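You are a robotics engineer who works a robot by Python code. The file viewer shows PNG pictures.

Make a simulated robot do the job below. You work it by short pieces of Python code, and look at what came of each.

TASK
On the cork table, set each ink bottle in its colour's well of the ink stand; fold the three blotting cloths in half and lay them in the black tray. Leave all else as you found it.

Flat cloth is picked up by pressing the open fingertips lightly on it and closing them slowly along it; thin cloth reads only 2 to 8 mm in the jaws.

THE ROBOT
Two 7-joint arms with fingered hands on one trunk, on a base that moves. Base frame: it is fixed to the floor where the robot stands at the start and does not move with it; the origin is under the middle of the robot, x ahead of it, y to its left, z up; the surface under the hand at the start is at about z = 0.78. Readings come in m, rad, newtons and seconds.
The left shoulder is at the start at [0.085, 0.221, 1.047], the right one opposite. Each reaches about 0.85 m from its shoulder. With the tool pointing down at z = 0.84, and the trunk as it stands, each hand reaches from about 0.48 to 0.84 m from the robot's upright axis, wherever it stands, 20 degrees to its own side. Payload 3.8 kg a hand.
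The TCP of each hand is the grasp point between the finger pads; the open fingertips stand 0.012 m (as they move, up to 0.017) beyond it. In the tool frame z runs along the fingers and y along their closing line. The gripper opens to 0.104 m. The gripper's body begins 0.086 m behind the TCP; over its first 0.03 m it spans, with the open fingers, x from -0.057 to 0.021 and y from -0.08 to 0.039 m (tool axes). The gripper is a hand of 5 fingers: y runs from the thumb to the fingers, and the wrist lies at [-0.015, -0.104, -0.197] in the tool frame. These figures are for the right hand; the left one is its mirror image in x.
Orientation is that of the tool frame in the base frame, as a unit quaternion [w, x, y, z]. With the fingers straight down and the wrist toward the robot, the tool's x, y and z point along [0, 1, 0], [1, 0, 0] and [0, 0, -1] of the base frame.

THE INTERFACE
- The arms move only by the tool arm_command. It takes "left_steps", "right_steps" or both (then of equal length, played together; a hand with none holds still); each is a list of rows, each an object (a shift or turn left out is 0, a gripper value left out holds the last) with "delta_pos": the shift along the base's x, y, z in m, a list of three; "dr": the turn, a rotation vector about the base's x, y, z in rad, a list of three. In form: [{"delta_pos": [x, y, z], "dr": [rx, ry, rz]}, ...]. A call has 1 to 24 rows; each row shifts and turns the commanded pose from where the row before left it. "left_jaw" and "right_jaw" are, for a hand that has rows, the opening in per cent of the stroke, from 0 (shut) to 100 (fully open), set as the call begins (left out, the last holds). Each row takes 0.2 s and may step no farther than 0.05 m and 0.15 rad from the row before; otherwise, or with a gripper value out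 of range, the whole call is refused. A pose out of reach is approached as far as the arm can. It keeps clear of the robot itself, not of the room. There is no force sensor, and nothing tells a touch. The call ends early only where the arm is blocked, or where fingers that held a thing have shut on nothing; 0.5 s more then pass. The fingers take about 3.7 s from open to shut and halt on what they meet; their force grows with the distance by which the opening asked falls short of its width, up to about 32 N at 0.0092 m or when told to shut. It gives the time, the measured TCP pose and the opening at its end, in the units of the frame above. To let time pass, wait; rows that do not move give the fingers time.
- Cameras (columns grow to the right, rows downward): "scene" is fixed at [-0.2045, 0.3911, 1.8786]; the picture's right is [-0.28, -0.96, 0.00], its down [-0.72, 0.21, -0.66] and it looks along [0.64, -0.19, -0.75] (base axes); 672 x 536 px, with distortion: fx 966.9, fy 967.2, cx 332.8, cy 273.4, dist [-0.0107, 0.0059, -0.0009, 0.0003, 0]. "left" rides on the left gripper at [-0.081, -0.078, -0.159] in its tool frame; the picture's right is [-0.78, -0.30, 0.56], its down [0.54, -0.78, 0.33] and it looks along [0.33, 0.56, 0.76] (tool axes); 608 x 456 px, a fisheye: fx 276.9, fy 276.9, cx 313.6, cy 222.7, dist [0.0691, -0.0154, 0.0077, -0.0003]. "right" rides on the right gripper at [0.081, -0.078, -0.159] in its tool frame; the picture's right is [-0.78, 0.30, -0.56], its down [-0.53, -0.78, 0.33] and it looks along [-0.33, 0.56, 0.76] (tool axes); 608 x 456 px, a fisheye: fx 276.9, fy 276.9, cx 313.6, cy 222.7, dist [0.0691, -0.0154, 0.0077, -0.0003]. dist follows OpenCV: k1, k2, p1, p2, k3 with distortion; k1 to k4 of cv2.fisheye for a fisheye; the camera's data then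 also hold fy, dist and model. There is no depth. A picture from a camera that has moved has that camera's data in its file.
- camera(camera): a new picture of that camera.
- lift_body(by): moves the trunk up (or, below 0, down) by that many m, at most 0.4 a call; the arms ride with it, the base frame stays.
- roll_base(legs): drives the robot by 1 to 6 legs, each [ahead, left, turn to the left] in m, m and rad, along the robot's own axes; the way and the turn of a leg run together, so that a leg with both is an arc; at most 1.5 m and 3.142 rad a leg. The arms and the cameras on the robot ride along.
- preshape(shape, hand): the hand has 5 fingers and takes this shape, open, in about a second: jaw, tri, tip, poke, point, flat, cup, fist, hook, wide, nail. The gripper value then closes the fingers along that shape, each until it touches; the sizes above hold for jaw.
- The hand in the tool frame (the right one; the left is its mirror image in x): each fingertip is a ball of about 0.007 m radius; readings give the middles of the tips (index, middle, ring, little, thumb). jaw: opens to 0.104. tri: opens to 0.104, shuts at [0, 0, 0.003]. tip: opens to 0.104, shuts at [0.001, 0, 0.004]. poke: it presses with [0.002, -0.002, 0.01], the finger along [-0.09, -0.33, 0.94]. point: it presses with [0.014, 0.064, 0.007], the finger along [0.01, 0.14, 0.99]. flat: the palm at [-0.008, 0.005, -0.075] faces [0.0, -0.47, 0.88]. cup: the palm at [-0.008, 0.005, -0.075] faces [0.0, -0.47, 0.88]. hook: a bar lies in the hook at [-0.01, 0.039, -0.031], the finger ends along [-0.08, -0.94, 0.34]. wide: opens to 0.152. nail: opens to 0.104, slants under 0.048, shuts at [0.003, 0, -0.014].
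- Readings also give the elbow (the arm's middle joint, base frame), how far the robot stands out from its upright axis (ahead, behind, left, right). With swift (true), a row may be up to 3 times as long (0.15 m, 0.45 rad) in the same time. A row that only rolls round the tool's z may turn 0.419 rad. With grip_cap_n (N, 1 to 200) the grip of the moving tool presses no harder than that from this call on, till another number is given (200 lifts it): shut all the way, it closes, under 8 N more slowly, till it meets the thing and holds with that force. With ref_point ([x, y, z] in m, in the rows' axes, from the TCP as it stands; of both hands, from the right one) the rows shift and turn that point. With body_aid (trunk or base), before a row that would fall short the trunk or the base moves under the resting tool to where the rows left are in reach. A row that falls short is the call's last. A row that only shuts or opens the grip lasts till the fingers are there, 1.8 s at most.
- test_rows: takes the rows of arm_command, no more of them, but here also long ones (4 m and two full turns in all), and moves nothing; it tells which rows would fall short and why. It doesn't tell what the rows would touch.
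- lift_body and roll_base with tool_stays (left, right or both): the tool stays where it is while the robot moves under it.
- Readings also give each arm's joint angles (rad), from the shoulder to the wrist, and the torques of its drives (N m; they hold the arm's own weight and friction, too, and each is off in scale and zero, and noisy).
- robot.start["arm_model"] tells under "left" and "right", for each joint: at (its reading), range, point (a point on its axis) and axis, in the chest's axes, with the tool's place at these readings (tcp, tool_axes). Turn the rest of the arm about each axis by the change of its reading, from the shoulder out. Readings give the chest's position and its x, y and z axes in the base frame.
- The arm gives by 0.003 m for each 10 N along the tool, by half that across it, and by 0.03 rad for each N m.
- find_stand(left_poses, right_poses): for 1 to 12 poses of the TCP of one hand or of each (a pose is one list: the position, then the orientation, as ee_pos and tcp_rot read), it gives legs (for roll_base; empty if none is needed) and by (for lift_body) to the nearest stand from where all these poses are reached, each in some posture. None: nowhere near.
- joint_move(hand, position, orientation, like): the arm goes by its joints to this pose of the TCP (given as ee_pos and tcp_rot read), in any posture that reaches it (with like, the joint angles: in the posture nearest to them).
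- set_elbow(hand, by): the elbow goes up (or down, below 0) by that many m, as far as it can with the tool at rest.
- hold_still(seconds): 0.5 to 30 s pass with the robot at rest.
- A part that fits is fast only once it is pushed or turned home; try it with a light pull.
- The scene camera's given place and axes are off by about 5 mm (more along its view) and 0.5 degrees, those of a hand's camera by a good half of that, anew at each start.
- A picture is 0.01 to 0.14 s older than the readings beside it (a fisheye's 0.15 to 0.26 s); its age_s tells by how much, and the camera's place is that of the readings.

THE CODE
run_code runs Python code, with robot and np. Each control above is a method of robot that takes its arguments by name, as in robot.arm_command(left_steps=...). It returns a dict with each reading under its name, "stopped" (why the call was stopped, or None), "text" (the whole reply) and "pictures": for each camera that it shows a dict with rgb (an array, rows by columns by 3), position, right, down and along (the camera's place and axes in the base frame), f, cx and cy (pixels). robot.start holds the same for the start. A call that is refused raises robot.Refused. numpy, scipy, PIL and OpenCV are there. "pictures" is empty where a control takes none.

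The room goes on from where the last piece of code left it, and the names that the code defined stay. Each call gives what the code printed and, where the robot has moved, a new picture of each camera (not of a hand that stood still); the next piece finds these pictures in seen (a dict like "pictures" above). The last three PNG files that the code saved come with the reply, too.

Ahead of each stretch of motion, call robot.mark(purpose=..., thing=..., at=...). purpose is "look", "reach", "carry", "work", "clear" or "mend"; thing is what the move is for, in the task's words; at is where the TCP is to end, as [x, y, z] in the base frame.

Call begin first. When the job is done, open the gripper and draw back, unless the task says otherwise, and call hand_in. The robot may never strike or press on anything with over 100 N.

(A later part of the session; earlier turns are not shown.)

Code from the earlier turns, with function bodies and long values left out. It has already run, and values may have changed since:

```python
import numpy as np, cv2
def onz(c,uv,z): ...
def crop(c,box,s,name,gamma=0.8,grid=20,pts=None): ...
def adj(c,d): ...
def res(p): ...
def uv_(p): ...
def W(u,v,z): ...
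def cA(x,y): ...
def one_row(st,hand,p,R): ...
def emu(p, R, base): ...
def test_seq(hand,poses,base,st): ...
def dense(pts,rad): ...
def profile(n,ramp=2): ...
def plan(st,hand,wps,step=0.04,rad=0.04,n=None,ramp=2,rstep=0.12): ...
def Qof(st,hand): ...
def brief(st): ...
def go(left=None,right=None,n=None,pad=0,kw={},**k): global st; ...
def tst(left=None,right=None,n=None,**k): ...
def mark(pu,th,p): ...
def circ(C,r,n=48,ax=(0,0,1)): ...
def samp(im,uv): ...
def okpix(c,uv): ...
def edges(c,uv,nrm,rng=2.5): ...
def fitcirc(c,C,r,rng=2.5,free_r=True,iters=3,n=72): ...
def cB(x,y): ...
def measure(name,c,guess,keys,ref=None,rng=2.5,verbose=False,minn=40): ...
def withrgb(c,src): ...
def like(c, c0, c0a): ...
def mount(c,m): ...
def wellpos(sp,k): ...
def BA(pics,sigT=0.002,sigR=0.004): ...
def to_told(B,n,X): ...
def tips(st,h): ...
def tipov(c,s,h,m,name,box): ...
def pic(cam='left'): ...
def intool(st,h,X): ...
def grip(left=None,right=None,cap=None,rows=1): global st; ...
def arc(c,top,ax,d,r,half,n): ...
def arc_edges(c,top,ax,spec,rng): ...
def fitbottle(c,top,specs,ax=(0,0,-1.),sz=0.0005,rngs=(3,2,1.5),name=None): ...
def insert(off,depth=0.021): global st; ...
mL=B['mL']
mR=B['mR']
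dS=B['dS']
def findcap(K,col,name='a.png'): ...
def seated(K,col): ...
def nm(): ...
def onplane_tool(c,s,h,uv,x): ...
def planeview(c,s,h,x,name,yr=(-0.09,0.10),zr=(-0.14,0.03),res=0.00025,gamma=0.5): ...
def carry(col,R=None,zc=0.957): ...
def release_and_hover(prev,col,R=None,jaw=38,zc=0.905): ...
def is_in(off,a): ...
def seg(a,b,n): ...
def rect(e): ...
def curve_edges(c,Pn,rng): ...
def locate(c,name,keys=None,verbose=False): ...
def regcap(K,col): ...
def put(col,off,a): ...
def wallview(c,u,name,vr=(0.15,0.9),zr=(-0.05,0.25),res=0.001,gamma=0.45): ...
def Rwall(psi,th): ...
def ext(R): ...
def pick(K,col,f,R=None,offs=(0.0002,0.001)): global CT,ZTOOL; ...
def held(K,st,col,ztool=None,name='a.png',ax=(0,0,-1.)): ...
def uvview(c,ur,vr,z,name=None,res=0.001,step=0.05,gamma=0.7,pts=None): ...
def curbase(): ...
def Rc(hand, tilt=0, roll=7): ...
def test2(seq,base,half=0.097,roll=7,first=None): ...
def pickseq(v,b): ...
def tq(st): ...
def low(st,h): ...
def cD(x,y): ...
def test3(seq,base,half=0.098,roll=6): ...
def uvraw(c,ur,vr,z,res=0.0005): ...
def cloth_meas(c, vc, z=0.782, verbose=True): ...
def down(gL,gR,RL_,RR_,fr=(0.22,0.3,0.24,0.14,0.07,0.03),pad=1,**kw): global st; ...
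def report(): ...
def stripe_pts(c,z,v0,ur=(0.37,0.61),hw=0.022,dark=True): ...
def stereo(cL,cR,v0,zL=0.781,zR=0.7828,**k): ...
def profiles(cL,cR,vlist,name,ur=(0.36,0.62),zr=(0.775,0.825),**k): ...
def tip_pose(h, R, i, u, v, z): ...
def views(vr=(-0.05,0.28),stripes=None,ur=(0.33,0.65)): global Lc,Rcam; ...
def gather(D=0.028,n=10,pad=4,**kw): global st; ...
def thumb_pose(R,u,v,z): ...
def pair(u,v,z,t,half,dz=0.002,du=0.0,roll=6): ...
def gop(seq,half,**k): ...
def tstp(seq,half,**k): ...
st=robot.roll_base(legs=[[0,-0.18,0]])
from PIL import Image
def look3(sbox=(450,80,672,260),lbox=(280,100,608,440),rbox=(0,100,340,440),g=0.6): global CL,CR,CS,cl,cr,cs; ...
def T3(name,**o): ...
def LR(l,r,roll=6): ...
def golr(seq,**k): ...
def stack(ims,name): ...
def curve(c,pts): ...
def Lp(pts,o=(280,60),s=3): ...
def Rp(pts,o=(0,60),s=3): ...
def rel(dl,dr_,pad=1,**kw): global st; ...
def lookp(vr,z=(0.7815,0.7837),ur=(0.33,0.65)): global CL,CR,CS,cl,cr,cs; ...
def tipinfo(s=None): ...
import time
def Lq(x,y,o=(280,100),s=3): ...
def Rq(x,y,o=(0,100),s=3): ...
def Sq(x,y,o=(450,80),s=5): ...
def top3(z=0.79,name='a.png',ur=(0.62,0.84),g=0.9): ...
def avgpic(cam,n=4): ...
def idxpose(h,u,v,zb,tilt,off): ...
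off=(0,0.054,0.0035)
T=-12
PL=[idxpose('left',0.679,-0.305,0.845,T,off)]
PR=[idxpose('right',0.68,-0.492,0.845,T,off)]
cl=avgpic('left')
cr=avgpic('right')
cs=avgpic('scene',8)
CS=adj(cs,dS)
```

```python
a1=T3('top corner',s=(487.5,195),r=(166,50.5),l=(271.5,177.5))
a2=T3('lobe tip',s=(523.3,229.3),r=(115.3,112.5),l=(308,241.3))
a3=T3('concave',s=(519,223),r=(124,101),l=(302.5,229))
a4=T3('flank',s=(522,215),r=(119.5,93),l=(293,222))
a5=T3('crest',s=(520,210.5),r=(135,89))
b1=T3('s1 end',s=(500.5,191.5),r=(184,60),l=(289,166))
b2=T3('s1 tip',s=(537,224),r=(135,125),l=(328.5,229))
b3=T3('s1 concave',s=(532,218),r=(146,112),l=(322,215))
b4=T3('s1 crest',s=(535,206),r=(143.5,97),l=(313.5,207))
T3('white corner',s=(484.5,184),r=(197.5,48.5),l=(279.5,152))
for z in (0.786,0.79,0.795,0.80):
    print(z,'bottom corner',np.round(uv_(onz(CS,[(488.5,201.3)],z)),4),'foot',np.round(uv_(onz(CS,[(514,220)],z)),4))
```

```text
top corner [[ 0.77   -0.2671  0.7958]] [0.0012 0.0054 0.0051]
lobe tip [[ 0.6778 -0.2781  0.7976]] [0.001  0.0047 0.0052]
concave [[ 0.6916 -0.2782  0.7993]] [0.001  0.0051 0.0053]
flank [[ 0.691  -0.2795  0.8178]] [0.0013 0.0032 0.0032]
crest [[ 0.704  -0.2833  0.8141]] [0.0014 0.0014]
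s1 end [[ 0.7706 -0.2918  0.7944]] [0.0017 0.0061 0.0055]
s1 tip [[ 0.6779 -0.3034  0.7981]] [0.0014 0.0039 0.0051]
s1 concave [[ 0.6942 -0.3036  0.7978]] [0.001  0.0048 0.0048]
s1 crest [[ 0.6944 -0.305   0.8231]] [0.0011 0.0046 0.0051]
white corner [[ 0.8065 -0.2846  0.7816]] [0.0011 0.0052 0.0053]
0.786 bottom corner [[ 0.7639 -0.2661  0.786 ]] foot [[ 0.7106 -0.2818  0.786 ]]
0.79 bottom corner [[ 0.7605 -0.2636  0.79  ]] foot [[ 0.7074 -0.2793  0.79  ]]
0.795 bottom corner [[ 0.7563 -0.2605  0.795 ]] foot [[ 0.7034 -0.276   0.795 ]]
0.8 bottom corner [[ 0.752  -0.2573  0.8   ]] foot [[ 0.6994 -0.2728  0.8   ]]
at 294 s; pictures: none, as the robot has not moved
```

```python
seq=[((0.612,-0.30,0.895,-10),(0.613,-0.49,0.896,-10)),((0.545,-0.275,0.935,-3),(0.545,-0.475,0.936,-3)),((0.49,-0.25,0.945,0),(0.49,-0.46,0.946,0))]
ps=[LR(l,r) for l,r in seq]
if tst(left=[p[0] for p in ps],right=[p[1] for p in ps],step=0.03):
    mark('clear','the three blotting cloths',W(0.49,-0.25,0.945))
    golr(seq,step=0.03,pad=2,kw=dict(left_jaw=100,right_jaw=100))
    brief(st); time.sleep(1.0)
    cs=avgpic('scene',4); cl=avgpic('left',2); cr=avgpic('right',2)
    CL=mount(cl,mL); CR=mount(cr,mR); CS=adj(cs,dS)
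    crop(cs,(300,100,672,320),4,'a.png',gamma=0.6,grid=40)
    Image.fromarray(np.hstack([cl['rgb'],cr['rgb']])).resize((1824,684)).save('b.png')
```

```text
8 rows: every row is in reach
t 296.0 stopped None
left xyz [ 0.5177 -0.1848  0.9445] uvz [ 0.4898 -0.2494  0.9445] w 0.0969 zaxis [ 0.0101 -0.1097 -0.9939] j [1.642, 0.59, -1.101, 2.002, 0.958, -1.696, 1.26]
right xyz [ 0.5443 -0.3935  0.946 ] uvz [ 0.4896 -0.4598  0.946 ] w 0.0969 zaxis [-0.0111  0.1111 -0.9937] j [1.332, 0.937, -0.712, 2.121, 1.04, -1.635, 0.93]
at 300 s; pictures: scene, right, left, a.png, b.png
```

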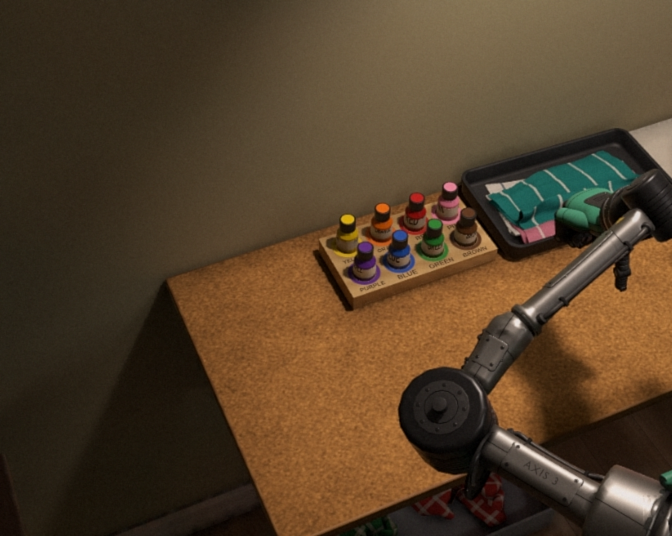

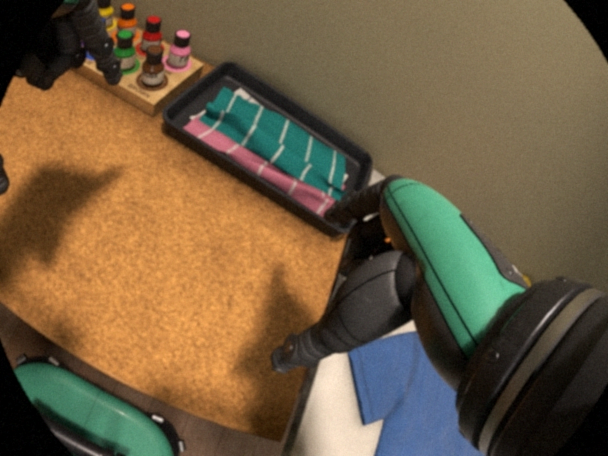

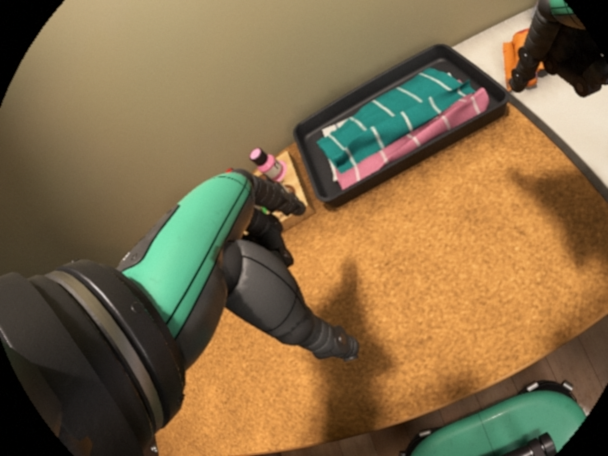

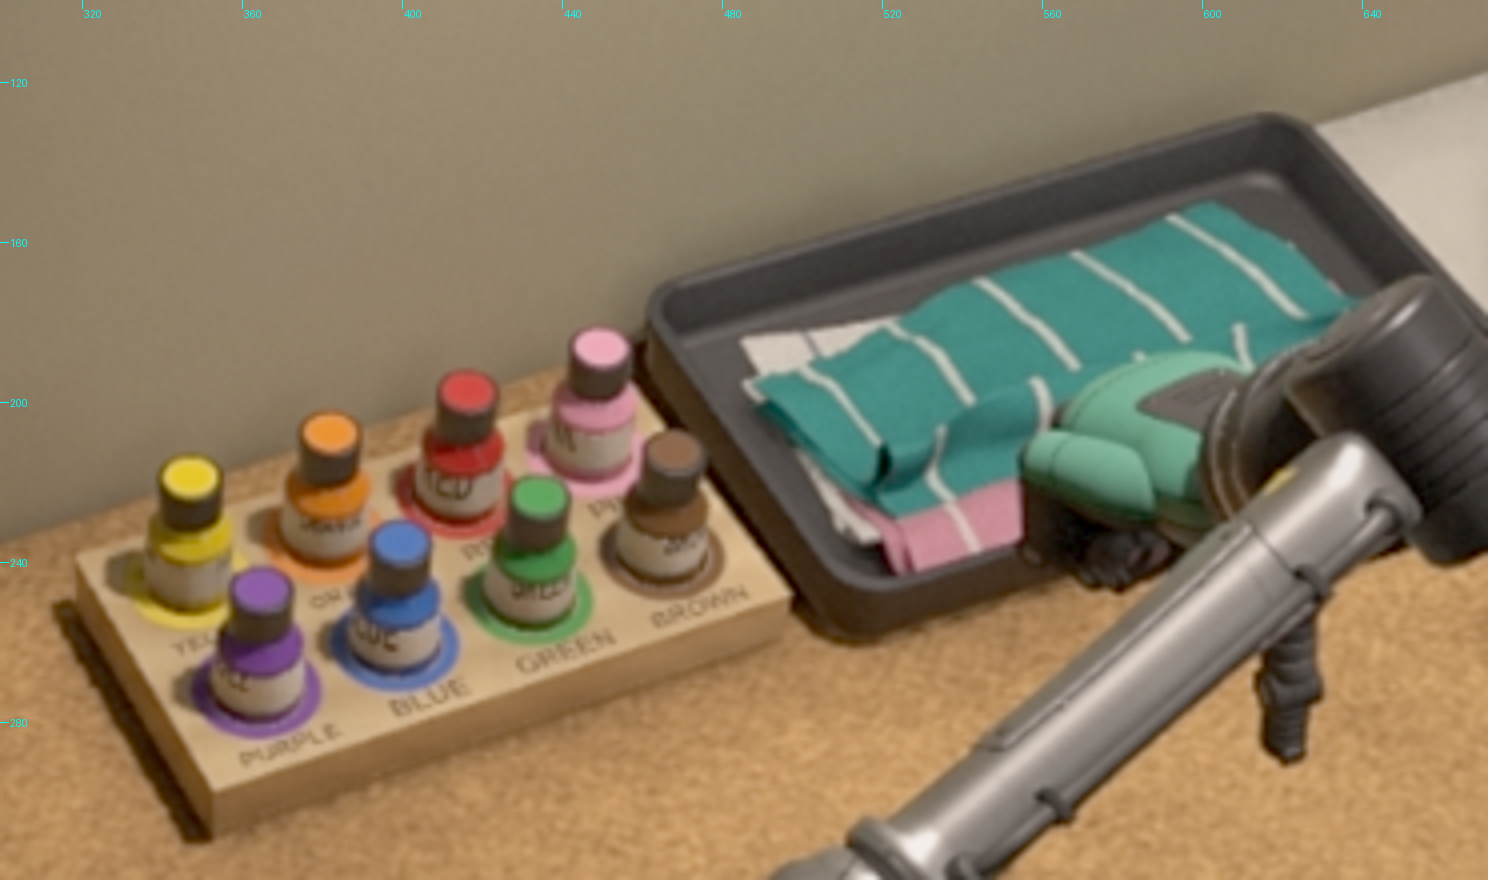

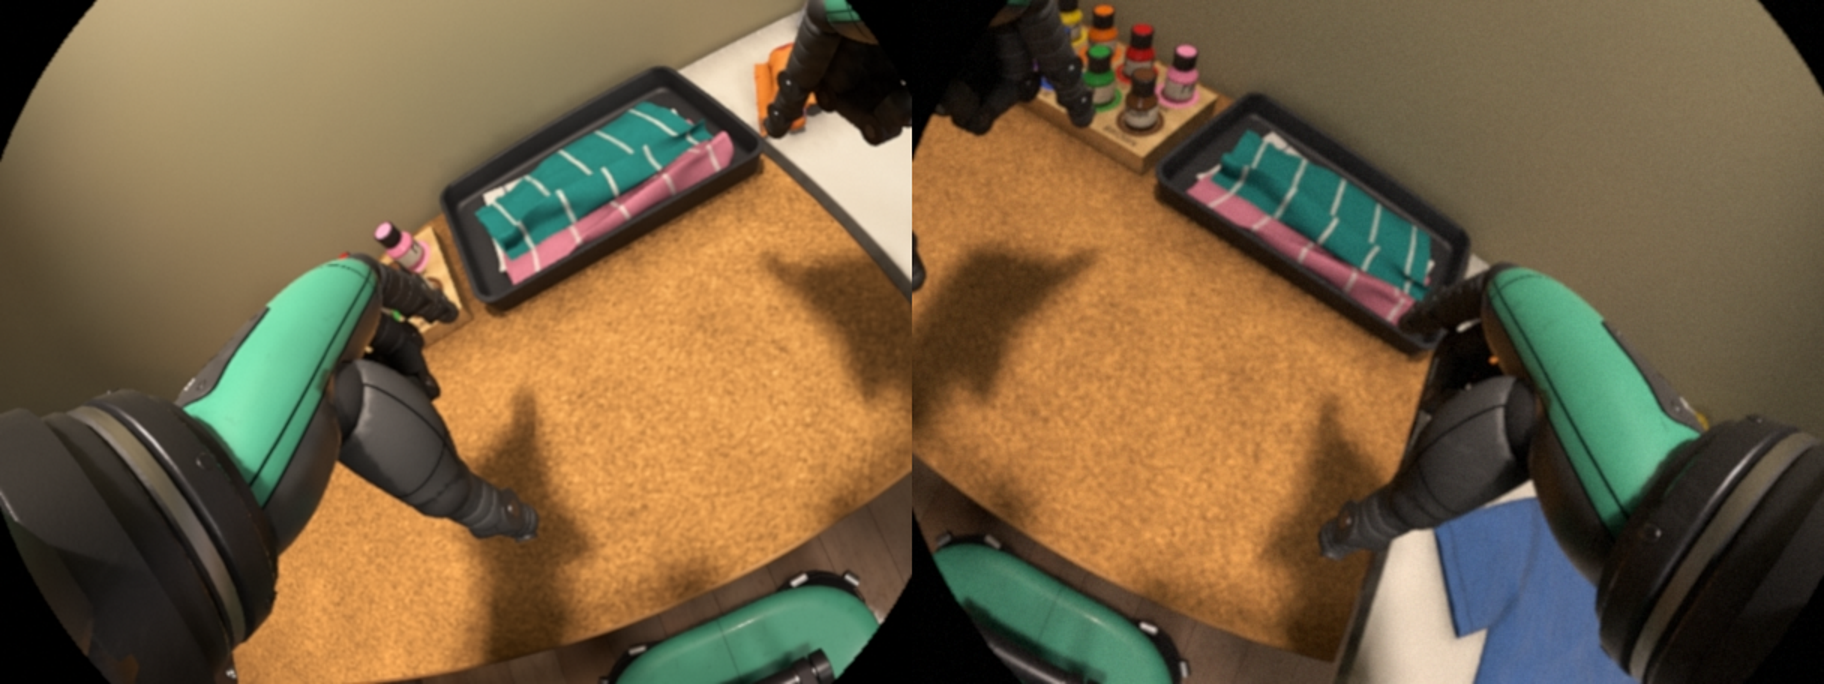

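Request:
hand_in()

```text
Handed in.
```

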